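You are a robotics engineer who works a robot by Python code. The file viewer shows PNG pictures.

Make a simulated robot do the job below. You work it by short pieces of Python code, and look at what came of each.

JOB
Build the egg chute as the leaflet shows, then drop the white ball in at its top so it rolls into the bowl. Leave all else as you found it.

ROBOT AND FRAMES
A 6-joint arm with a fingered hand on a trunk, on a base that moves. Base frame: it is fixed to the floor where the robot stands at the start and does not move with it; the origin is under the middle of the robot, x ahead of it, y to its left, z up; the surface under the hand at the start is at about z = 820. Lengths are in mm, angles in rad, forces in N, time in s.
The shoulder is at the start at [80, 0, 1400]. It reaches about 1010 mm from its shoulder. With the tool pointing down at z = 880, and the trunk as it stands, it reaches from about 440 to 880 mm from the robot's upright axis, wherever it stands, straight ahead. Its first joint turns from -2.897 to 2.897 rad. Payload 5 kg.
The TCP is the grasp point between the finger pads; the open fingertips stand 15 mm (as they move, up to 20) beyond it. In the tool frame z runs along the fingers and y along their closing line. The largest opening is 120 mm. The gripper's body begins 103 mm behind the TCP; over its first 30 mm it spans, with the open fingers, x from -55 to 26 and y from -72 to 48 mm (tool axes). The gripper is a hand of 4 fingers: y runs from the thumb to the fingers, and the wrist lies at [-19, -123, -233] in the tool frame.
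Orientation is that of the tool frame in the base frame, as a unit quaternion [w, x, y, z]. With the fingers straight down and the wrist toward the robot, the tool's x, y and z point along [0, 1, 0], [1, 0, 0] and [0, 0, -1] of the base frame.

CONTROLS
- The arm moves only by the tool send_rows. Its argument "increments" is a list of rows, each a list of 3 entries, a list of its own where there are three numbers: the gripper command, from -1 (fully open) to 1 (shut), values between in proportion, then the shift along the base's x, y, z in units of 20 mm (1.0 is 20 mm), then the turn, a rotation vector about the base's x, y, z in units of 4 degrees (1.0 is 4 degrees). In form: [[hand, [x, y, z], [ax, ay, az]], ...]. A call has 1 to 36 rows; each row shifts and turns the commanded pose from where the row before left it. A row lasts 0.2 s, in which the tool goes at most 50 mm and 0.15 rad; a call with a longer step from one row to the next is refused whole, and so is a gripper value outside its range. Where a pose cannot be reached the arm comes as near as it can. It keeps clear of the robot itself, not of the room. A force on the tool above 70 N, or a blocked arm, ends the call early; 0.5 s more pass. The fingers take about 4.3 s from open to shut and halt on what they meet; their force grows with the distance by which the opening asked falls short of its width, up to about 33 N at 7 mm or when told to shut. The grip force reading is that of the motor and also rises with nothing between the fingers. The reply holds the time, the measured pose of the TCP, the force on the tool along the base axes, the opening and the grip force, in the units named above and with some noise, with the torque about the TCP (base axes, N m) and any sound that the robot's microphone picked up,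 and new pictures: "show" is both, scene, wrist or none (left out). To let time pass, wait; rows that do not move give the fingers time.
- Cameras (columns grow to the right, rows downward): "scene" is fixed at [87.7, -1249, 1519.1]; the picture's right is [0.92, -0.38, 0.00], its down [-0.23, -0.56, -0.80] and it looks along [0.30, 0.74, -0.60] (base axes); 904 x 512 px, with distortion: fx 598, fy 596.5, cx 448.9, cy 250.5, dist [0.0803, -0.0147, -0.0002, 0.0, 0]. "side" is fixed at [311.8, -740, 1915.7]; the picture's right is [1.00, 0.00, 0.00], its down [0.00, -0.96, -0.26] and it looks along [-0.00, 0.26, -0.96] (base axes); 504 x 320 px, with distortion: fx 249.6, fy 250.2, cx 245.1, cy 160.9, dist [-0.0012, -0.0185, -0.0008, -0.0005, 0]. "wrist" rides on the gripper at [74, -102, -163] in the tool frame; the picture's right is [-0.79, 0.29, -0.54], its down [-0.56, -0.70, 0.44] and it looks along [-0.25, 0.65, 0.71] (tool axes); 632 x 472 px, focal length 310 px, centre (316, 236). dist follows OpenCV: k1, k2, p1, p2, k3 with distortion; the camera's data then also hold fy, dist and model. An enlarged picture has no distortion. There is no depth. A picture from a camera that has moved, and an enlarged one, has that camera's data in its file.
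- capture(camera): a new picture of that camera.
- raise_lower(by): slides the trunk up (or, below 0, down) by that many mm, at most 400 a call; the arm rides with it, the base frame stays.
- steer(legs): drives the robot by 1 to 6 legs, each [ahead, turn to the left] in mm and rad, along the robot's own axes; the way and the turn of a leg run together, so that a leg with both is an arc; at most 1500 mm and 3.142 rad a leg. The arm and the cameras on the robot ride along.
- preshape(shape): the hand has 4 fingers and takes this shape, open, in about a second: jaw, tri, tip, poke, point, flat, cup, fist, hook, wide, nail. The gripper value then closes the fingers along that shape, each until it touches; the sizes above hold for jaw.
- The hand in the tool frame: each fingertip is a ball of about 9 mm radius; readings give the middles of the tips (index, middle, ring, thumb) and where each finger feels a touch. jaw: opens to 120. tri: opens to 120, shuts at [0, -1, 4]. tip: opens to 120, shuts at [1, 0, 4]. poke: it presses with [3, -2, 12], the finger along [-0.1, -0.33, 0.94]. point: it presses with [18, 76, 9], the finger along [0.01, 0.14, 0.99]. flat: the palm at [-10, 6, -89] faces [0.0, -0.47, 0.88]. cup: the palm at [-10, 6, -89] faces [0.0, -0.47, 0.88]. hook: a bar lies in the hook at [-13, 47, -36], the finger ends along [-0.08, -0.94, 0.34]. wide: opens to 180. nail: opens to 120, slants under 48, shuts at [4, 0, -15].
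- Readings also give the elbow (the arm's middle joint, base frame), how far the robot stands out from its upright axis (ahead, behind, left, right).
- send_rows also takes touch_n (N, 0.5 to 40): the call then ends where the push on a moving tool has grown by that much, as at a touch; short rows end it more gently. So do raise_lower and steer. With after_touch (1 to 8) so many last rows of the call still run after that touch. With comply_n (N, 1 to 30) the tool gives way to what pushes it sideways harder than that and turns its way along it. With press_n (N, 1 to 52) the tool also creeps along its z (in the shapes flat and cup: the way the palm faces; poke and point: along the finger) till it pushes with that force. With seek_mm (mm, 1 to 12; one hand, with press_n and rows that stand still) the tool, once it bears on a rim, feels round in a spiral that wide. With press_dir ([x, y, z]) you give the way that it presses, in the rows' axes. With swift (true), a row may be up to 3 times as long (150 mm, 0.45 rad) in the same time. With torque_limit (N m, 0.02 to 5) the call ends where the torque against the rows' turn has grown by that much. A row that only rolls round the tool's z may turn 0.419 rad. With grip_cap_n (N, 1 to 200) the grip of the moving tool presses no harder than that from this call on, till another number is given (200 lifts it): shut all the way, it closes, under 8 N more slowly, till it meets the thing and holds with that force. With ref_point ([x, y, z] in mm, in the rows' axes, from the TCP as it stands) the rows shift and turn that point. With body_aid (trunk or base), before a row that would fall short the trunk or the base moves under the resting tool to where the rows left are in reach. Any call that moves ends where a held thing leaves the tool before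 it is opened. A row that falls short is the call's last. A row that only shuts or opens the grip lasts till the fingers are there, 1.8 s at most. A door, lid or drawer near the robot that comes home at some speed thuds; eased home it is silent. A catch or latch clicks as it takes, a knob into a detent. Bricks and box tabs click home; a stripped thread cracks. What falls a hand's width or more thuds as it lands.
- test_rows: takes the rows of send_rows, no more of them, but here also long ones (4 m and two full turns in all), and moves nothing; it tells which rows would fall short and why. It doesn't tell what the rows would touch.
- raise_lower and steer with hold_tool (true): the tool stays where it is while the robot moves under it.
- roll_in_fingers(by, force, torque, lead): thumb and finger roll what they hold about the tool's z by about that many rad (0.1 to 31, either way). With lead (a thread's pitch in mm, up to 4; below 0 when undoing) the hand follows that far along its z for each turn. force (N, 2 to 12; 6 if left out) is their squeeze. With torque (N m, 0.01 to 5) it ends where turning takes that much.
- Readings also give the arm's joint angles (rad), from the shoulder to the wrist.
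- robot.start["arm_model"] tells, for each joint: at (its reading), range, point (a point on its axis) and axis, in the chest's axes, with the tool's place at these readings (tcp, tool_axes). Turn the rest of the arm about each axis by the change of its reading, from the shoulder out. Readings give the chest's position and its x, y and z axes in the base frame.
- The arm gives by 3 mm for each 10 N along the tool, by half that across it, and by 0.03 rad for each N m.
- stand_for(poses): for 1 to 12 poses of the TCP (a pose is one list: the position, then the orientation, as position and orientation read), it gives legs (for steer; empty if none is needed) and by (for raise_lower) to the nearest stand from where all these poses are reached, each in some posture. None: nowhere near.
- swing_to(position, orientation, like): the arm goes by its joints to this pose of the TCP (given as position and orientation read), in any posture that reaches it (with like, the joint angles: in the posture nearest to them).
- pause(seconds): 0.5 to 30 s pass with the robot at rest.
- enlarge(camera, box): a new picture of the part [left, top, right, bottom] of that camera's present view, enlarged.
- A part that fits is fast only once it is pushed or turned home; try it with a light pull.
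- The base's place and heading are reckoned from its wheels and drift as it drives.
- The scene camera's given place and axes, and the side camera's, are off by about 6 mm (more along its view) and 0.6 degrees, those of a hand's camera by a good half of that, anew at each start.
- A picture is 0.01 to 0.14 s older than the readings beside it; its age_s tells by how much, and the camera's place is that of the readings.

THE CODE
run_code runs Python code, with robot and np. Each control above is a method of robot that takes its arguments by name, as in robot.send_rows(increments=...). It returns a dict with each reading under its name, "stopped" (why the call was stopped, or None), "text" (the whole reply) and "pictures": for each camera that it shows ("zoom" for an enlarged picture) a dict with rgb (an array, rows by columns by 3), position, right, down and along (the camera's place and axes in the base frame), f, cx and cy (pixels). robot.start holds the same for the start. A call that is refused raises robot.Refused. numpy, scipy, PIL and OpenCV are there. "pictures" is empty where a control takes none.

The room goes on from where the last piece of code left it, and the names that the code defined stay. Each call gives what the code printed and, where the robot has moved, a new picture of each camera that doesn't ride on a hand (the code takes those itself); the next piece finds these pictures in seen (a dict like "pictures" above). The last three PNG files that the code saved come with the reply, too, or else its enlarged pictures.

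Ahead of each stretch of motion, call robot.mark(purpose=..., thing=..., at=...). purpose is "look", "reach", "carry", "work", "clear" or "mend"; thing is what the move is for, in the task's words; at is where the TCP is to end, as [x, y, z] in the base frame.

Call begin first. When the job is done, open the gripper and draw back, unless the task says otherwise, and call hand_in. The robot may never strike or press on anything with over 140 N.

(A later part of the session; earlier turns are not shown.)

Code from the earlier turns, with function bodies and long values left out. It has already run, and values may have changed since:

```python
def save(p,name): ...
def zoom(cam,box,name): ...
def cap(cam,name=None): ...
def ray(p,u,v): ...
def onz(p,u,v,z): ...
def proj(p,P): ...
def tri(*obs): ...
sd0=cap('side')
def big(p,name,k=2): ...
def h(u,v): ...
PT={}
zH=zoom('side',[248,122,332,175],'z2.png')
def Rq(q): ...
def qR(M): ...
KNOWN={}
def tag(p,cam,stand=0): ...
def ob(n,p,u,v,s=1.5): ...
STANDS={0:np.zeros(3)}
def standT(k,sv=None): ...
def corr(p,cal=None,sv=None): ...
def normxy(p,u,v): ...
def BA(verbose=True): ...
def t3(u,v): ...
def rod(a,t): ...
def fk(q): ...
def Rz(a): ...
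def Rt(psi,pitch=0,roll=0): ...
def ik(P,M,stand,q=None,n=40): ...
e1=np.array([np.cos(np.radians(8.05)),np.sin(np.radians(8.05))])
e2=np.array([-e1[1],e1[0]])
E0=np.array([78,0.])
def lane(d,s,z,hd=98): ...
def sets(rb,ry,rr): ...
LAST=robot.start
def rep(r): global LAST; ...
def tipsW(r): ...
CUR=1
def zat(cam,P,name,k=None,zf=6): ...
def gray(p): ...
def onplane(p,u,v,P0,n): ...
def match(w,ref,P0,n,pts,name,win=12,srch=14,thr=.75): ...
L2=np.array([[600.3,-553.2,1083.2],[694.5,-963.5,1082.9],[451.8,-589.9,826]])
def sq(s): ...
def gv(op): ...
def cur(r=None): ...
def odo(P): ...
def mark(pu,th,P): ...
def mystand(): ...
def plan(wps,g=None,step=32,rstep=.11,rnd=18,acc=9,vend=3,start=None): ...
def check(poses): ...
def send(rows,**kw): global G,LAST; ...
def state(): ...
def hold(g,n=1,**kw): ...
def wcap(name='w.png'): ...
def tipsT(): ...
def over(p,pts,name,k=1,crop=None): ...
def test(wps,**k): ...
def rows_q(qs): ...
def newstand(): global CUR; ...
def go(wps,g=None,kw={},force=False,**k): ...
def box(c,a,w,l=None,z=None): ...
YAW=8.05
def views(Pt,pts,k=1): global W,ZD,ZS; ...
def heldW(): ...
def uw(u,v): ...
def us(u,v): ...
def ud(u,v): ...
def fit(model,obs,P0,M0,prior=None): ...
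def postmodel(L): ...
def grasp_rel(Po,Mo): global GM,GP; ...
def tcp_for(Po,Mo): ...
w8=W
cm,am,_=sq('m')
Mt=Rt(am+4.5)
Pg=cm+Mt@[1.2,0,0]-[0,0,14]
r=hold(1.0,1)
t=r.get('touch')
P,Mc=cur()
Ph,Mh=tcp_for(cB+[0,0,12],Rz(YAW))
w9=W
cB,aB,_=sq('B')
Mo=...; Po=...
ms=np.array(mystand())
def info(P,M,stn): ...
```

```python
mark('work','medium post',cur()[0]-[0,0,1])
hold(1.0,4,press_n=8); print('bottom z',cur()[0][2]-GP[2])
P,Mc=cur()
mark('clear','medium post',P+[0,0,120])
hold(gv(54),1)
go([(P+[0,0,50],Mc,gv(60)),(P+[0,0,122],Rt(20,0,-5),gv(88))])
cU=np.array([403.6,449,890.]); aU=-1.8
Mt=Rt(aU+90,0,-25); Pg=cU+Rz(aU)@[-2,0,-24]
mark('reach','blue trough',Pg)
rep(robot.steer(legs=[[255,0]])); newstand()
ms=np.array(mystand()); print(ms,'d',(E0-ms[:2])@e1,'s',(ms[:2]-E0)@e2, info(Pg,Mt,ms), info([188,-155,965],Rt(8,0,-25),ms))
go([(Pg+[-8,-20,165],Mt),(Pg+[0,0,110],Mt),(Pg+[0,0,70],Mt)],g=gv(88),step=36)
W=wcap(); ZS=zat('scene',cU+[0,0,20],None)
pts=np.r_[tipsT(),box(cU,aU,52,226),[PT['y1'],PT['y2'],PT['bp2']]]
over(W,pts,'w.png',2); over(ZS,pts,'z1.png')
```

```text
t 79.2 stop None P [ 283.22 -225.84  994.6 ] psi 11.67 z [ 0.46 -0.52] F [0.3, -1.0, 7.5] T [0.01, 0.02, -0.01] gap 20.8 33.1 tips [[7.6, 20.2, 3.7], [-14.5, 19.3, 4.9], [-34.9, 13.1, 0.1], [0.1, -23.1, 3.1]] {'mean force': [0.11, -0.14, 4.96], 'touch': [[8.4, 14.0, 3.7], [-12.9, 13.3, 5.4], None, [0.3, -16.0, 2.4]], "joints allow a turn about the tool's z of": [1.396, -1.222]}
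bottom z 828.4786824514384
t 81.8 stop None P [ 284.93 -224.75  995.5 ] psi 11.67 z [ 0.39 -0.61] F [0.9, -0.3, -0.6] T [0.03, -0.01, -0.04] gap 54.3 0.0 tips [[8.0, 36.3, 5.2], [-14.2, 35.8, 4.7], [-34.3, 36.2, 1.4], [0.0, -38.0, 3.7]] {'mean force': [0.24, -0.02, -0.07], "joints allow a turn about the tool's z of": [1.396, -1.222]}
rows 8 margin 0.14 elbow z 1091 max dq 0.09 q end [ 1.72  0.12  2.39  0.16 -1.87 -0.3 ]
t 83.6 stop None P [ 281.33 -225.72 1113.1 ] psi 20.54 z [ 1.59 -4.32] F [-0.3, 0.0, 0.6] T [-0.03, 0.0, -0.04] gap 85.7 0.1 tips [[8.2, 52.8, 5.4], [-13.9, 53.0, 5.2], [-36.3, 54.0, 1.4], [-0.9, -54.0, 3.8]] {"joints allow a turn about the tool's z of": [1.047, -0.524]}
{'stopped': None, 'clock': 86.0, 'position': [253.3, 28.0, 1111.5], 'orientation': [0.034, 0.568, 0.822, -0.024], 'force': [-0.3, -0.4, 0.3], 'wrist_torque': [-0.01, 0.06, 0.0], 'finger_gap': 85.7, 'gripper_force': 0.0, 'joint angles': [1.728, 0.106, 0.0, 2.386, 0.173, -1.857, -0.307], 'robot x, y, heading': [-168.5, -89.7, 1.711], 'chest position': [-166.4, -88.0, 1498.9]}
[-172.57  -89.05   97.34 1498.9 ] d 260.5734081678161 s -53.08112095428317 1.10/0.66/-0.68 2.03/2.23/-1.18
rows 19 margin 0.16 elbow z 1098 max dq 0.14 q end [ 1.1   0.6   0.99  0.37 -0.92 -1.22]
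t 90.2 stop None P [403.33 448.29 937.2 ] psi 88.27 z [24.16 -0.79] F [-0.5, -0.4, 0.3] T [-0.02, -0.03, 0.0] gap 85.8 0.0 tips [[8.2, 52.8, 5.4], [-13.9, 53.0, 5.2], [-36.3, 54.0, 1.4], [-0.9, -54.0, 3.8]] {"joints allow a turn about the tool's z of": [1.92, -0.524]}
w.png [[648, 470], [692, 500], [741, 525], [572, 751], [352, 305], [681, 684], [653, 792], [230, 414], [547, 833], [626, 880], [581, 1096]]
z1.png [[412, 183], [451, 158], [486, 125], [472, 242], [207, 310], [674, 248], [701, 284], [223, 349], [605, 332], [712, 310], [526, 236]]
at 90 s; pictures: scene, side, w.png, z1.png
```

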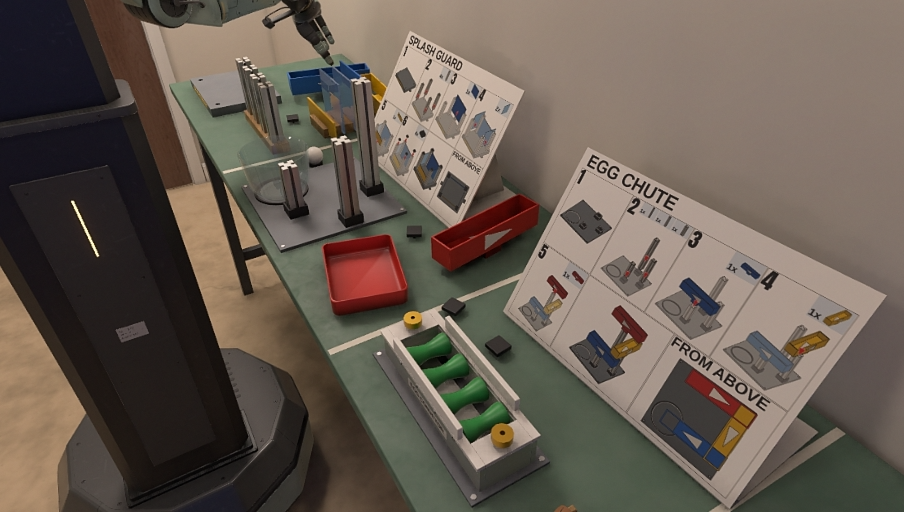

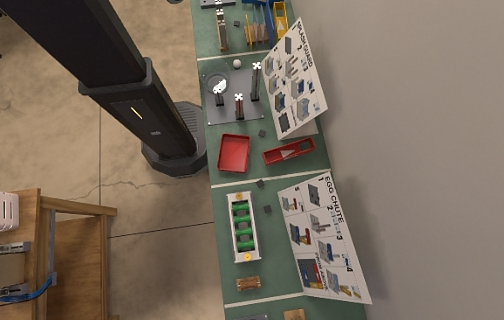

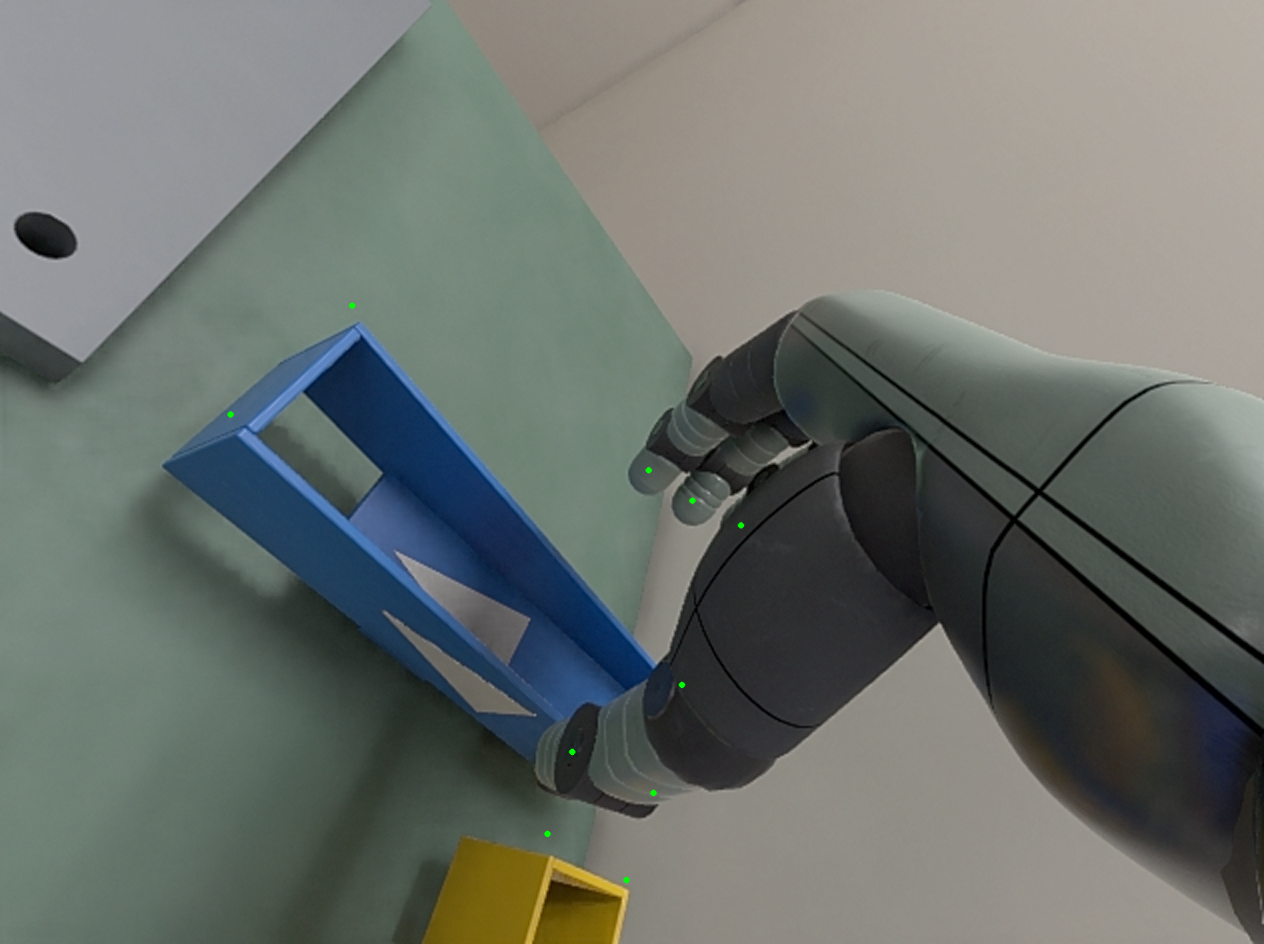

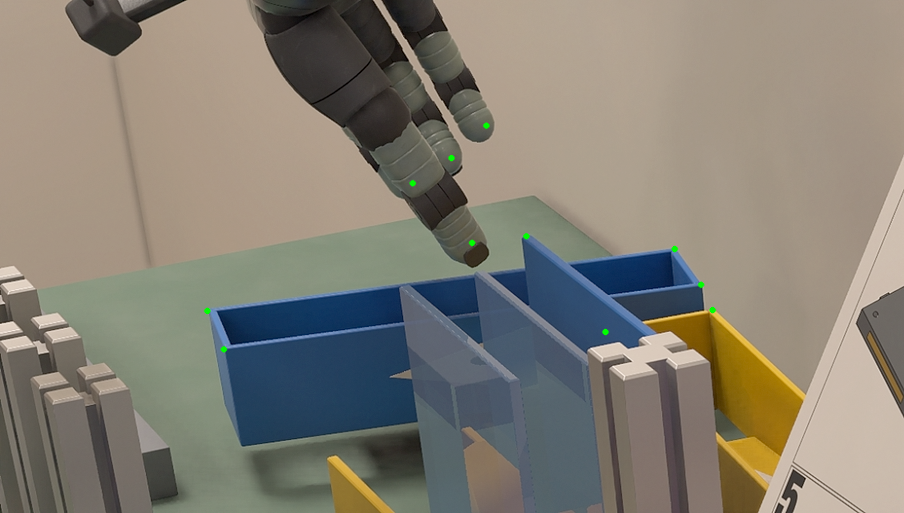

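```python
w10=W
for k,uv in {'u1':(358,321),'u4':(238,432),'ub4':(163,465),'y1':(549,856),'y2':(629,890)}.items(): ob(k,w10,*h(*uv),.8)
ob('u1',w8,*h(113,309),.8); ob('u4',w8,*h(200,384),.8); ob('u1',ZS,207,311,1); ob('u4',ZS,224,349,1); ob('ub4',ZS,241,446,1)
tp=tipsW(LAST); ob('ri10',ZS,476,125,2); KNOWN['ri10']=(tp[2],.7,CUR)
BA()
U=np.array([PT['u'+str(i)] for i in range(1,5)]); cU=U.mean(0); d=U[1]+U[2]-U[0]-U[3]; aU=np.degrees(np.arctan2(d[1],d[0])); print(U,cU,aU,cur()[0])
Mt=Rt(aU+90,0,-25); Pg=cU+Rz(aU)@[-2,0,-24]
assert np.linalg.norm((Pg-cur()[0])[:2])<15
mark('reach','blue trough',Pg)
go([(Pg+[0,0,42],Mt,gv(84)),(Pg,Mt,gv(72))],step=14,acc=5,rnd=6)
r=hold(1.0,1)
def trmodel(): return np.r_[box([0,0,70],0,52,226),box([0,0,22],0,52,226),box([0,0,0],0,40)]
grasp_rel(cU-[0,0,70],Rz(aU+180)); HELD=(trmodel()-GP)@GM
W=wcap(); ZS=zat('scene',cU+[0,0,0],None)
pts=np.r_[heldW()]
over(W,pts,'w.png',2); over(ZS,pts,'z1.png')
```

```text
scene [ 0.48 -0.08  9.73] [ 0.07 -0.48  0.13]
side [-1.33 -1.67 -1.86] [-0.35 -0.01  0.03]
wrist [-1.37  1.56 -5.22] [-0.22 -0.31 -0.06]
stand 1 [-8.99 -4.15] -0.42786736908975087
stand 2 [-9.4  -1.81] -0.6368414032588122
stand 3 [-11.65  -5.17] -0.5741785375410189
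stand 4 [-5.22 -5.43] -0.1688090034142686
stand 5 [-5.95 -6.22] -0.0292585945630518
stand 6 [-5.03 -6.34] -0.004740663534272314
stand 7 [-7.85 -1.42] -0.42036744607619814
stand 8 [-6.51 -1.99] -0.048514153414734
rms 0.5488834814125542 []
[[291.79 478.01 890.03]
 [516.69 470.57 890.36]
 [516.2  418.86 889.76]
 [290.32 426.54 889.92]] [403.75 448.49 890.02] -1.921587810711571 [399.45 451.13 937.2 ]
rows 8 margin 0.62 elbow z 1188 max dq 0.07 q end [ 1.11  0.67  0.65  0.48 -0.67 -1.37]
t 92.1 stop None P [401.25 448.32 865.1 ] psi 88.2 z [24.16 -0.73] F [0.5, 0.2, -0.7] T [-0.01, 0.0, 0.01] gap 70.2 0.2 tips [[8.3, 44.5, 4.5], [-14.1, 44.8, 5.1], [-35.4, 46.6, 1.3], [-0.5, -45.4, 2.6]] {"joints allow a turn about the tool's z of": [0.524, -0.175]}
t 93.8 stop None P [401.35 447.92 865.5 ] psi 88.17 z [24.16 -0.84] F [0.1, 0.5, 1.3] T [-0.08, 0.06, 0.0] gap 43.5 32.3 tips [[8.6, 32.1, 4.7], [-13.8, 32.4, 5.3], [-35.8, 31.8, 0.1], [1.4, -34.7, 2.6]] {'mean force': [-0.01, -0.19, 0.12], 'touch': [[7.1, 25.9, 5.1], [-14.2, 26.1, 4.7], [-37.0, 24.3, 0.2], [0.6, -28.1, 2.7]], "joints allow a turn about the tool's z of": [0.524, -0.175]}
w.png [[813, 819], [422, 353], [530, 231], [825, 694], [703, 803], [292, 407], [409, 293], [727, 690], [548, 676], [482, 615], [530, 526], [585, 588]]
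z1.png [[696, 244], [218, 308], [202, 270], [669, 208], [704, 341], [235, 407], [218, 367], [678, 303], [518, 407], [436, 419], [420, 388], [501, 377]]
at 94 s; pictures: scene, side, w.png, z1.png
```

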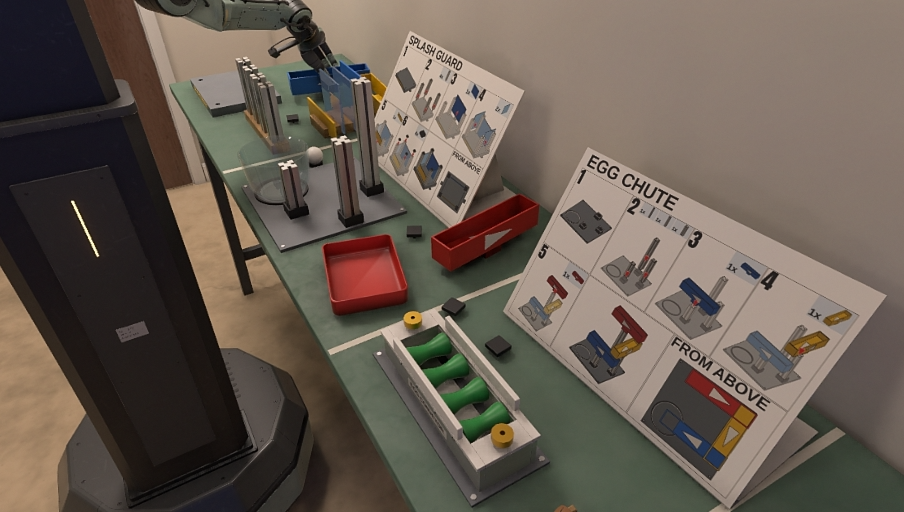

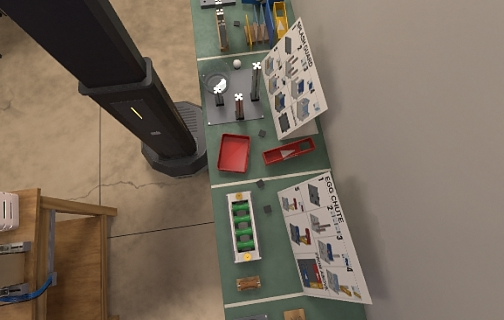

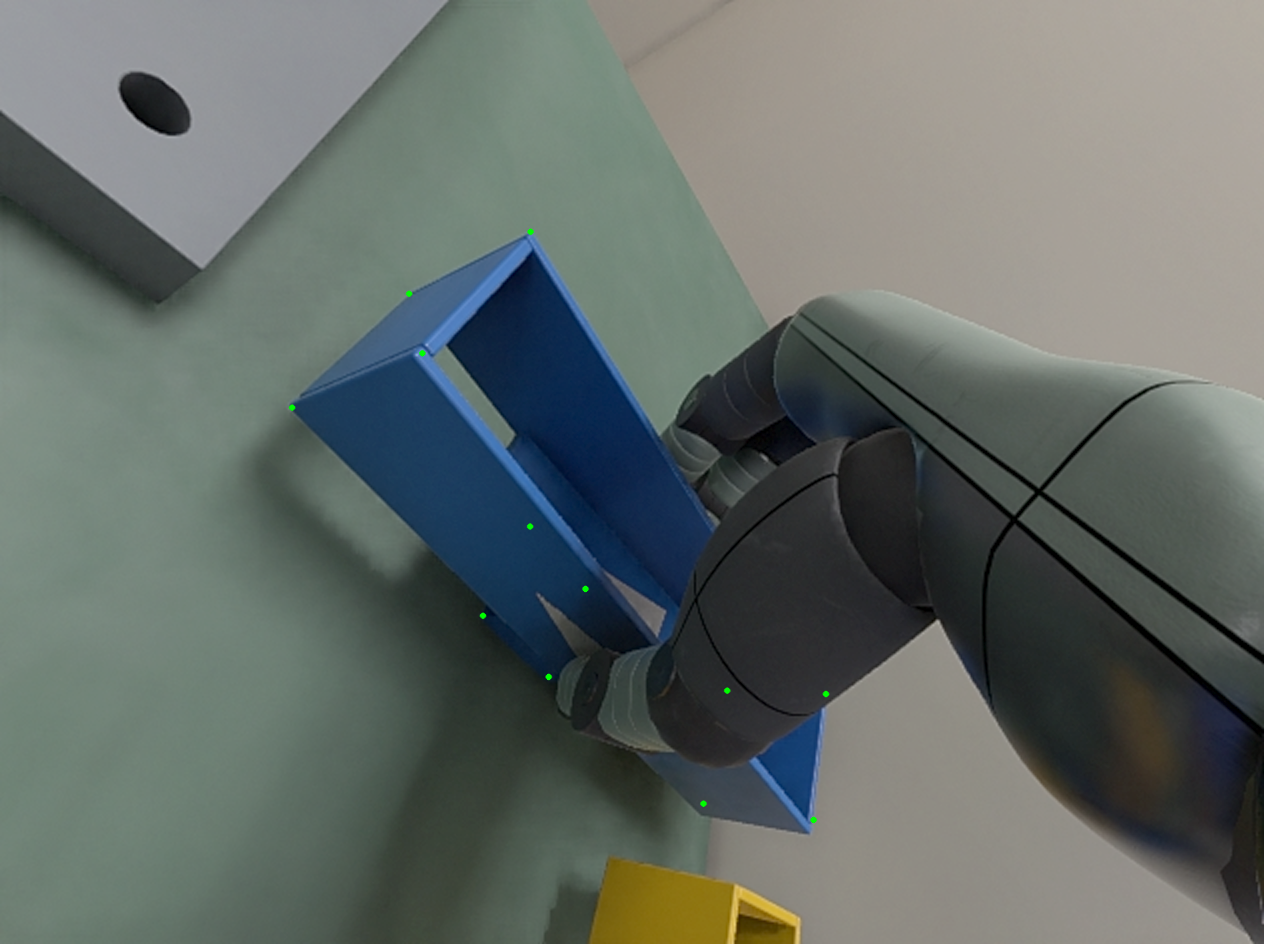

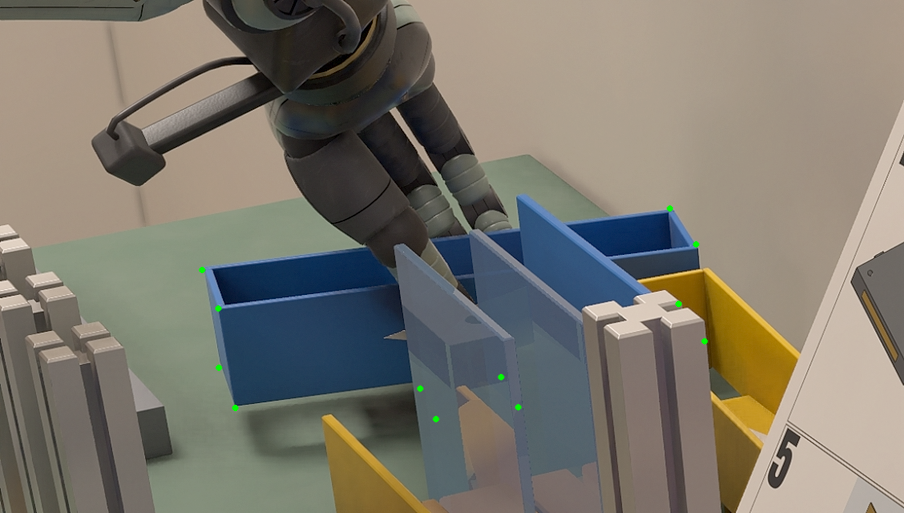

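```python
cA,cB,cC=[sq(s)[0] for s in 'ABC']
OB={} # name: centre, M, half
def addbox(n,c,a,l,w,z0,z1): OB[n]=(np.array([c[0],c[1],(z0+z1)/2]),Rz(a),np.array([l,w,z1-z0])/2)
addbox('postA',cA,8,30,30,829,939); addbox('postB',cB,8,30,30,829,1009); addbox('postC',cC,8,30,30,829,1079)
addbox('rack',[189,252],8,32,215,820,986); addbox('bluepanel',(PT['bp1']+PT['bp2'])/2,8.1,5,186,820,958); addbox('clear',[380,234],8,40,140,820,958); addbox('bowl',[175,-61],8,125,125,829,910)
addbox('yellow',[488,272],91,226,52,842,890); addbox('red',[500,-416],18,226,52,842,890)
def addleaf(n,tl,tr,bl):
    tl,tr,bl=map(np.array,(tl,tr,bl)); a=tr-tl; b=bl-tl; b=b-a*(a@b)/(a@a); la,lb=np.linalg.norm(a),np.linalg.norm(b)
    OB[n]=(tl+a/2+b/2,np.c_[a/la,b/lb,np.cross(a/la,b/lb)],np.array([la/2,lb/2,2]))
cs=corr(sd0)
addleaf('leaf1',PT['L1tr'],onz(cs,*t3(900,51),PT['L1tr'][2]),onz(corr(zH),*h(365,221),824)); addleaf('leaf2',*L2)
def handsph(op):
    y=op/2+9; S=[]
    def seg(a,b,ra,rb,n=5):
        for t in np.linspace(0,1,n): S.append([*(np.array(a)*(1-t)+np.array(b)*t),ra*(1-t)+rb*t])
    k1=y+16-op*.13; k2=max(52,y*.55+33)
    for x,z in ((8,5),(-14,5),(-36,0)):
        seg([x,y,z],[x,k1,z-16],9.5,11); seg([x,k1,z-16],[x*1.1,k2,z-42],11,12); seg([x*1.1,k2,z-42],[x*1.15,38,-88],12,14)
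    t1=y+12-op*.15; t2=y*.3+40
    seg([0,-y,3],[2,-t1,-22],10,13); seg([2,-t1,-22],[4,-t2,-52],13,16); seg([4,-t2,-52],[5,-45,-110],18,24)
    seg([-14,30,-100],[-19,-60,-155],28,38); seg([-19,-60,-155],[-19,-123,-233],45,58)
    S.append([76,-108,-170,26]); return np.array(S)
def boxpts(l,w,z0,z1):
    return np.array([[x,y,z,0] for x in np.linspace(-l/2,l/2,int(l/12)+2) for y in (-w/2,0,w/2) for z in (z0,(z0+z1)/2,z1)])
def clear(poses,op,held=False,skip=()):
    S=handsph(op)
    if held:
        Q=np.r_[boxpts(226,52,22,70),boxpts(40,40,0,20)]; Q[:,:3]=(Q[:,:3]-GP)@GM; S=np.r_[S,Q]
    out={}
    for n,(c,M,hf) in OB.items():
        if n in skip: continue
        ds=[]
        for P,Mt in poses:
            d=np.abs((P+S[:,:3]@Mt.T-c)@M)-hf; ds.append((np.linalg.norm(np.maximum(d,0),axis=1)+np.minimum(d.max(1),0)-S[:,3]).min())
        if min(ds)<70: out[n]=(round(min(ds)),int(np.argmin(ds)))
    print('clearance',out); return min([v[0] for v in out.values()]+[99])
P,Mc=cur(); topA=np.r_[cA[:2],939.]
Ph,Mh=tcp_for(topA+[0,0,13],Rz(YAW+90))
wps=[(P+[0,0,110],Mc),(P+[-5,-15,195],Rt(82,0,-25)),([275,150,1065],Rt(18,0,-25)),(Ph+[8,45,55],Mh),(Ph+[0,0,30],Mh),(Ph,Mh)]
kw=dict(step=28,acc=6,rnd=16,rstep=.09)
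rows,poses=plan(wps,**kw); check(poses); assert clear(poses,46,True)>9
mark('carry','blue trough',Ph-[0,0,32])
go(wps,**kw)
views(topA+[0,0,20],np.r_[heldW(),box(topA,YAW,30)]); over(W,np.r_[heldW(),box(topA,YAW,30),[PT[k] for k in ('A1','A4','Ab4','rivL','rivFL','ball')]],'w.png',2)
```

```text
rows 37 margin 0.14 elbow z 1091 max dq 0.1 q end [ 2.03 -0.27  2.31 -0.03 -1.28 -0.61]
clearance {'postA': (13, 36), 'postB': (34, 30), 'postC': (61, 26), 'rack': (39, 0), 'bluepanel': (60, 0), 'clear': (59, 13), 'bowl': (44, 36), 'yellow': (33, 0)}
rows 37 margin 0.14 elbow z 1091 max dq 0.1 q end [ 2.03 -0.27  2.31 -0.03 -1.28 -0.61]
t 102.0 stop None P [ 187.44 -152.8   994.7 ] psi 8.16 z [  3.37 -23.95] F [0.5, 0.1, -1.5] T [0.02, 0.02, 0.01] gap 43.1 33.5 tips [[6.8, 32.4, 5.0], [-15.0, 32.6, 5.0], [-34.7, 32.0, 0.6], [-0.1, -34.8, 2.7]] {'touch': [[7.5, 25.4, 4.9], [-14.7, 25.8, 5.3], [-35.0, 25.4, 1.1], [-0.1, -27.8, 2.6]], "joints allow a turn about the tool's z of": [1.92, -1.047]}
w.png [[1067, 747], [280, -186], [498, -429], [1092, 494], [847, 715], [21, -77], [256, -305], [894, 488], [536, 460], [404, 338], [499, 159], [610, 284], [393, 333], [464, 202], [549, 293], [490, 423]]
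z1.png [[506, 389], [77, -165], [383, -231], [849, 302], [561, 677], [135, 100], [433, 31], [893, 588], [433, 534], [358, 431], [594, 371], [674, 472], [405, 492], [582, 446], [642, 522], [462, 569]]
z2.png [[408, 720], [305, -152], [527, -179], [643, 690], [435, 819], [335, -22], [547, -48], [659, 790], [430, 507], [412, 361], [576, 340], [595, 486], [438, 399], [560, 384], [574, 492], [451, 508]]
w.png [[813, 823], [420, 357], [529, 235], [826, 697], [703, 807], [290, 411], [408, 297], [727, 694], [548, 680], [482, 619], [529, 529], [585, 592], [476, 616], [512, 551], [554, 596], [525, 661], [322, 629], [387, 676], [360, 676], [430, 836], [-171, 488], [201, 136]]
at 102 s; pictures: scene, side, z1.png, z2.png, w.png
```

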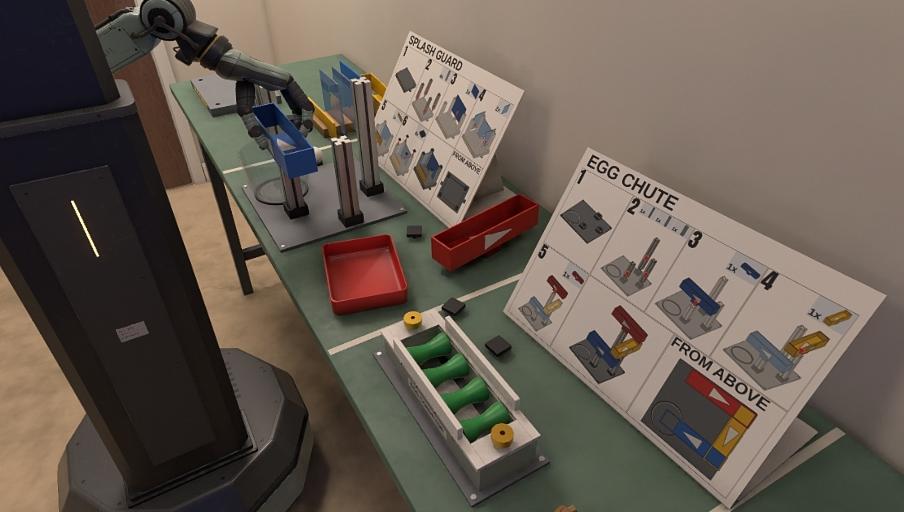

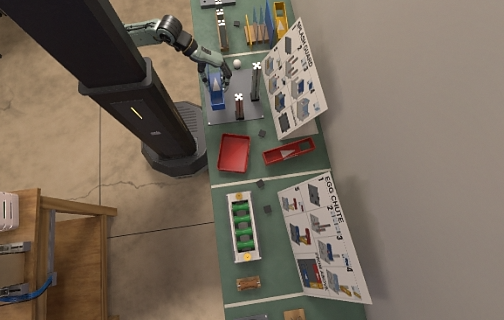

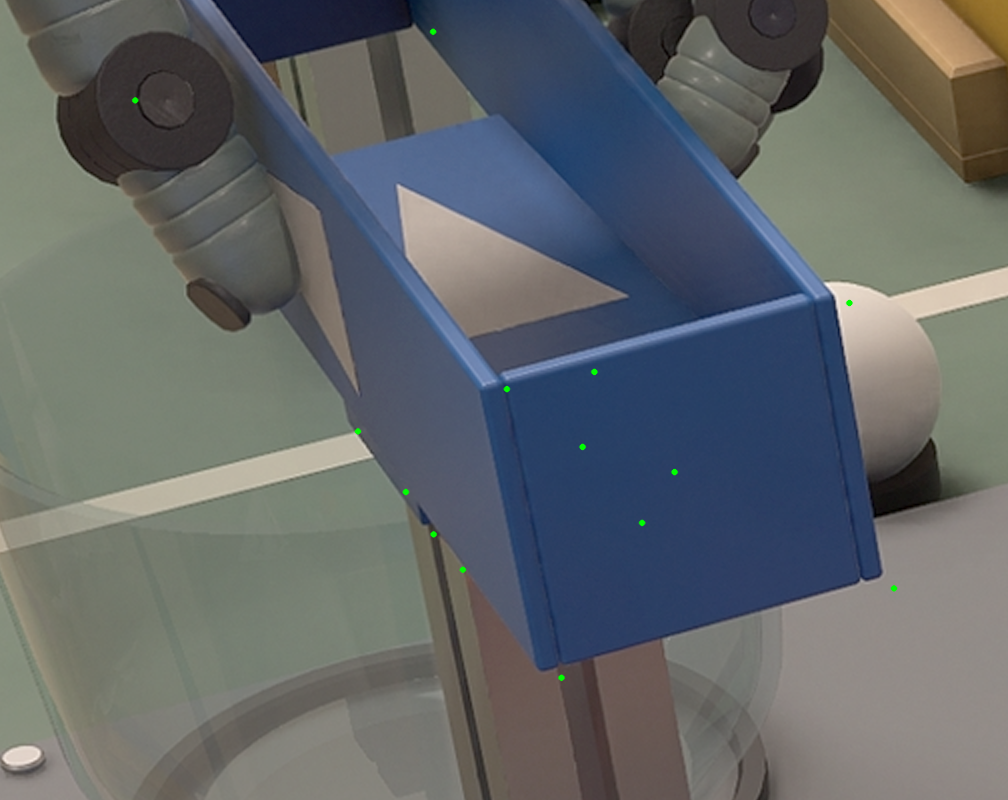

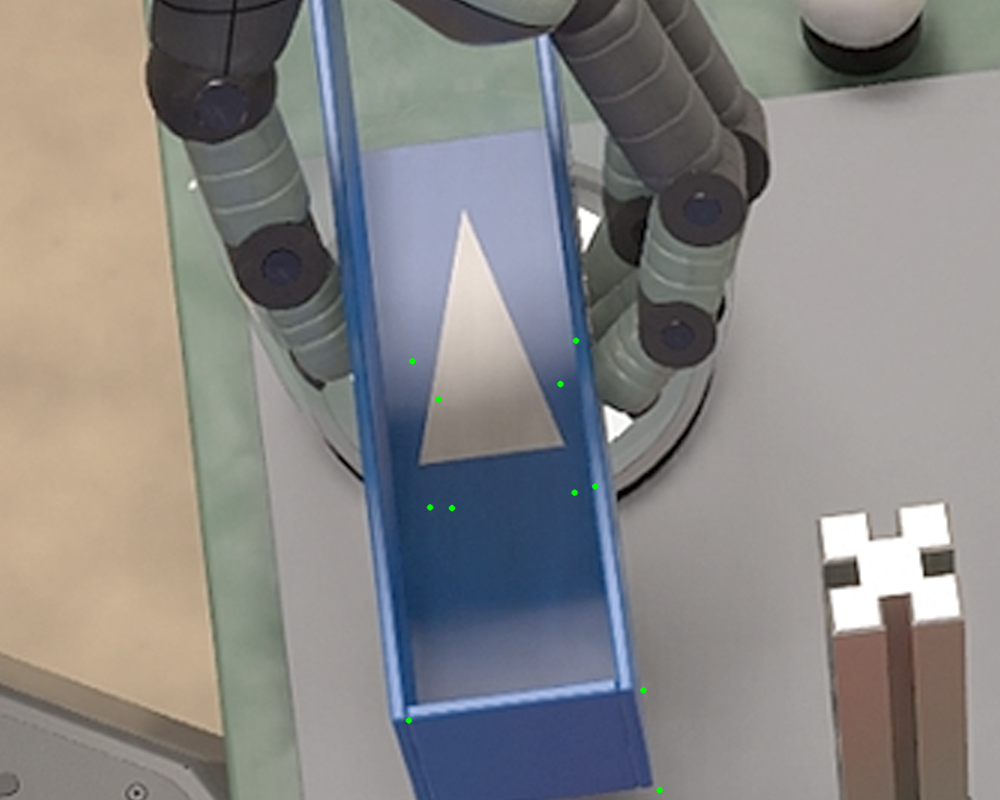

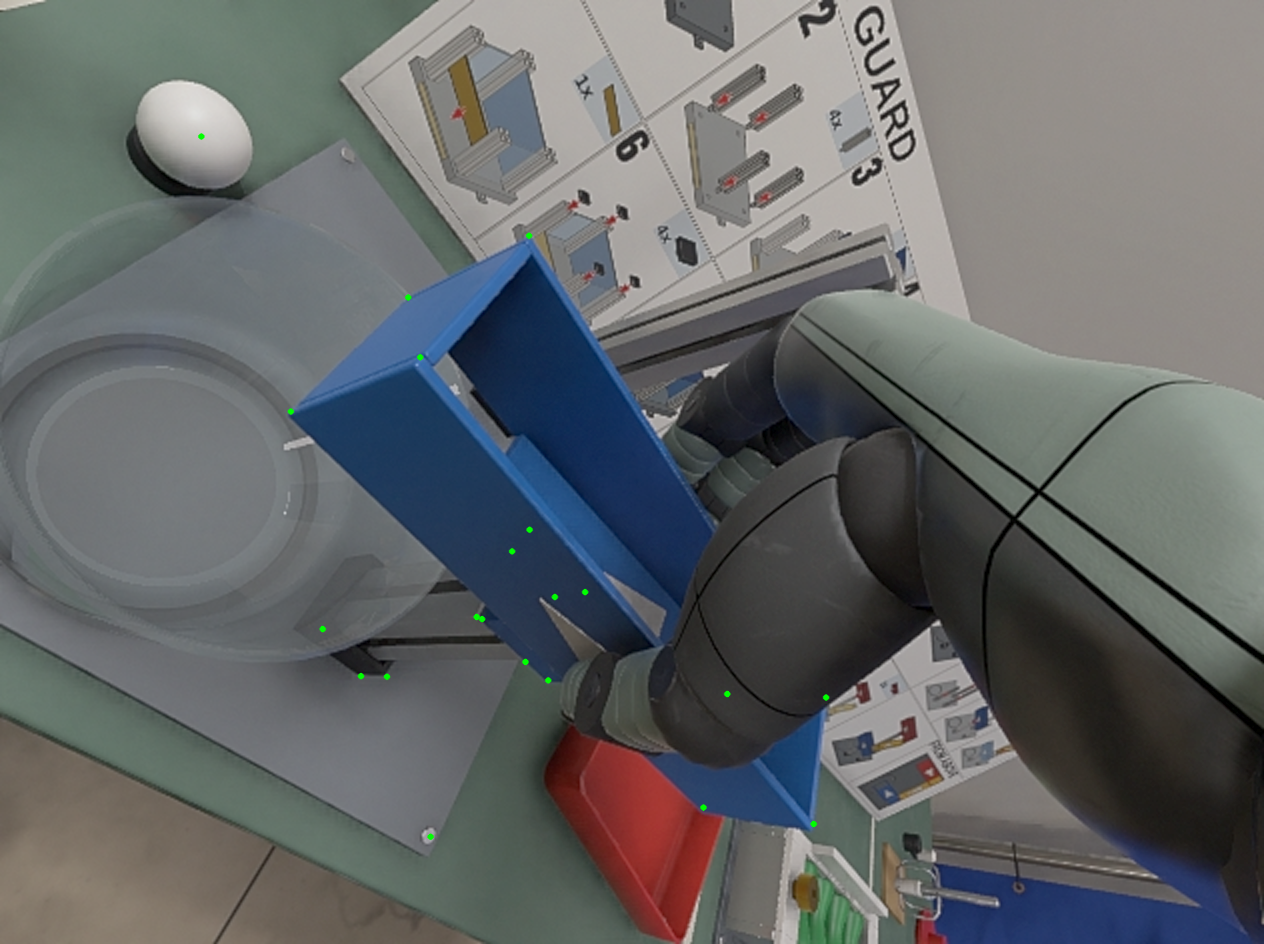

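```python
w11=W; ZSa=ZS; ZDa=ZD
Z2=zat('scene',heldW()[[1,2]].mean(0),None); over(Z2,heldW(),'z1.png',2,[400,112,1408,912])
zw=tag(robot.enlarge(camera='wrist',box=[200,270,320,360])['pictures']['zoom'],'wrist',CUR); over(zw,np.r_[heldW()[8:],box(topA,YAW,30)],'z2.png',2)
```

```text
z1.png [[770, 980], [345, 432], [647, 367], [1108, 894], [824, 1265], [402, 694], [697, 626], [1152, 1177], [697, 1123], [622, 1021], [856, 962], [935, 1062]]
z2.png [[775, 732], [429, 411], [678, -58], [969, 269], [401, 399], [586, 55], [810, 294], [656, 635]]
at 102 s; pictures: z1.png, z2.png
```

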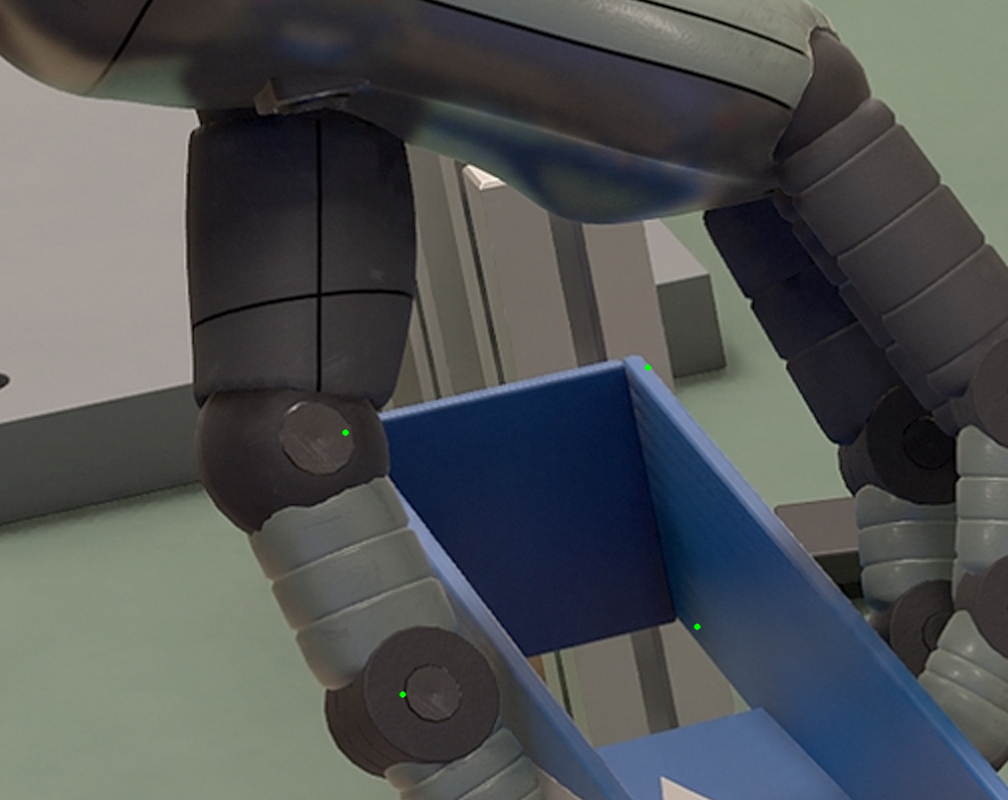

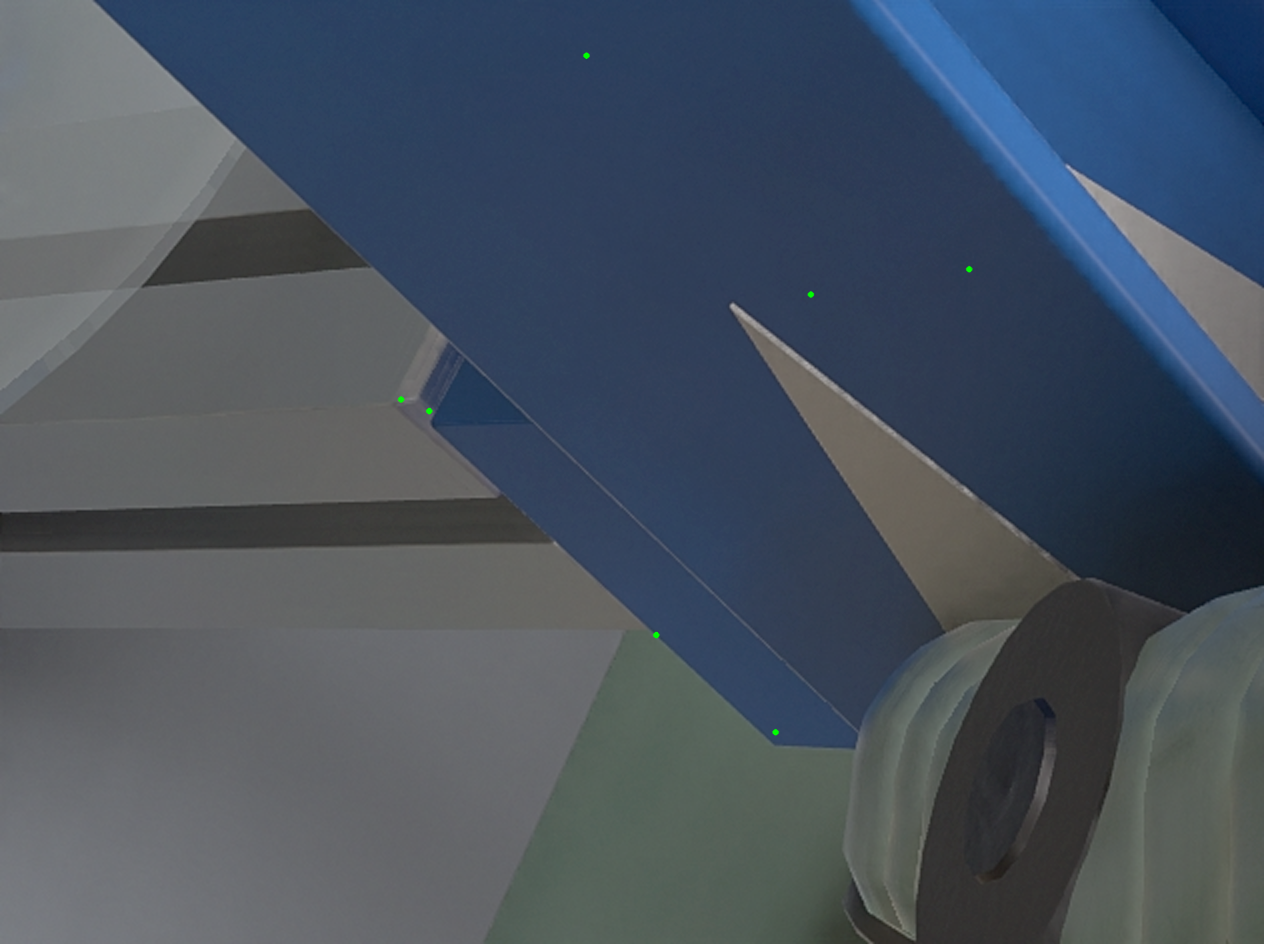

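```python
newstand(); w11['stand']=CUR; zw['stand']=CUR
for k,uv in {'rivL':(428,835),'rivFR':(348,154),'ball':(195,136),'Ab4':(359,675),'A4':(386,673)}.items(): ob(k,w11,*h(*uv),.8)
O=[(0,ZSa,us(480,391)),(3,ZSa,us(833,296)),(4,ZSa,us(538,673)),(7,ZSa,us(882,577)),(8,ZSa,us(423,525)),(9,ZSa,us(348,420)),(2,Z2,us(640,353)),(0,ZDa,ud(392,722)),(3,ZDa,ud(635,687)),(7,ZDa,ud(652,785)),
(1,w11,h(418,362)),(2,w11,h(529,233)),(5,w11,h(292,413)),(6,w11,h(410,295)),(0,w11,h(811,828)),(4,w11,h(703,811)),(9,zw,h(431,425)),(8,zw,h(774,745))]
for i,p,uv in O: ob('h11_%d'%i,p,*uv,3 if p is zw else 1)
BA(); print({i:PT['h11_%d'%i] for i in (0,2,3,4,7,8,9)})
def trmodel(): return np.r_[box([0,0,70],0,53.5,226),box([0,0,22.5],0,53.5,226),box([0,0,0],0,40)]
cA,cB,cC=[sq(s)[0] for s in 'ABC']
Po,Mo=fit(trmodel(),O,topA+[0,0,12],Rz(98)); print(Po-cA)
print('post corner',onz(corr(zw),*h(395,403),cA[2]+89.5),box(cA,YAW,30)[0])
print('collar',(PT['h11_8']+PT['h11_9'])/2+np.r_[e1*20,0]-cA)
```

```text
scene [ 0.64 -0.01  9.69] [ 0.07 -0.49  0.12]
side [-1.58 -2.24 -2.01] [-0.39 -0.01  0.02]
wrist [-1.14  1.56 -5.31] [-0.24 -0.31 -0.06]
stand 1 [-9.01 -4.49] -0.3969285612922818
stand 2 [-9.34 -2.13] -0.6091211101872148
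stand 3 [-11.79  -5.2 ] -0.5761067194248208
stand 4 [-5.56 -5.41] -0.18198149563962762
stand 5 [-5.84 -6.36] -0.004756138249700005
stand 6 [-5.13 -6.82] 0.009831160397795639
stand 7 [-7.93 -1.51] -0.4045165666548658
stand 8 [-7.   -2.62] -0.05271377559312329
stand 9 [-5.8   0.01] -0.49072564152008946
rms 0.5558605679726042 []
{0: array([ 174.85, -270.66, 1019.34]), 2: array([ 197.33,  -39.91, 1021.65]), 3: array([ 227.9 , -263.28, 1020.46]), 4: array([ 175.38, -270.54,  972.41]), 7: array([ 228.51, -263.33,  973.22]), 8: array([ 170.01, -177.83,  950.85]), 9: array([ 164.55, -138.42,  951.31])}
fit [ 187.09 -155.11  951.12] yaw 97.75 lean [-0.73 -0.46] res [0.88 0.72 0.72 0.47 0.47 0.53 0.73 0.59 0.97 0.63 0.77 1.27 2.48 1.08
 2.44 0.58 0.79 0.39]
[ -0.89   0.17 101.05]
post corner [ 170.65 -142.7   939.57] [ 171.02 -142.53  850.07]
collar [ -0.89  -0.04 101.01]
at 102 s; pictures: none, as the robot has not moved
```

```python
grasp_rel(Po,Mo); topA=cA+[-.2,0,89.5]
mark('carry','blue trough',tcp_for(topA-[0,0,20],Rz(YAW+90))[0])
go([tcp_for(topA+[0,0,5],Rz(YAW+90)),tcp_for(topA-[0,0,28],Rz(YAW+90))],step=4.5,rstep=.035,rnd=2,acc=3,kw=dict(touch_n=6))
HELD=(trmodel()-GP)@GM; print('collar',heldW()[8:].mean(0)-topA)
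views(topA+[0,0,5],heldW())
zw=tag(robot.enlarge(camera='wrist',box=[170,250,330,370])['pictures']['zoom'],'wrist',CUR); over(zw,np.r_[heldW()[8:]],'w.png',2)
```

```text
rows 10 margin 0.27 elbow z 1097 max dq 0.01 q end [ 2.02 -0.29  2.2  -0.05 -1.16 -0.61]
t 104.6 stop stopped in row 10: the force on the tool changed by as much as was asked; the commanded pose now lies on the row's line, as far along as the tool got P [ 189.38 -153.01  962.8 ] psi 7.77 z [  2.75 -24.15] F [-0.1, -0.5, 1.2] T [0.02, -0.02, 0.0] gap 42.7 33.0 tips [[7.4, 30.6, 6.2], [-15.0, 32.6, 5.0], [-34.7, 32.0, 0.6], [-0.5, -34.7, 2.9]] {'touch': [[7.1, 25.2, 5.5], [-15.1, 26.7, 4.7], [-35.3, 26.2, 1.7], [-0.7, -27.9, 3.4]], "joints allow a turn about the tool's z of": [2.094, -1.222], 'stopped in row 10': "the force on the tool changed by as much as was asked; the commanded pose now lies on the row's line, as far along as the tool got"}
collar [  0.64   0.61 -20.34]
w.png [[1076, 755], [288, -190], [519, -449], [1105, 492], [855, 717], [24, -85], [272, -326], [906, 482], [544, 456], [412, 333], [510, 151], [620, 278]]
z1.png [[514, 504], [93, -73], [402, -143], [860, 412], [567, 779], [149, 181], [451, 108], [903, 684], [447, 624], [373, 517], [606, 456], [684, 560]]
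z2.png [[419, 747], [322, -108], [545, -135], [654, 717], [446, 838], [351, 13], [564, -13], [670, 810], [445, 531], [428, 388], [588, 368], [606, 511]]
w.png [[835, 698], [575, 455], [766, 99], [984, 347]]
at 105 s; pictures: scene, side, z1.png, z2.png, w.png
```

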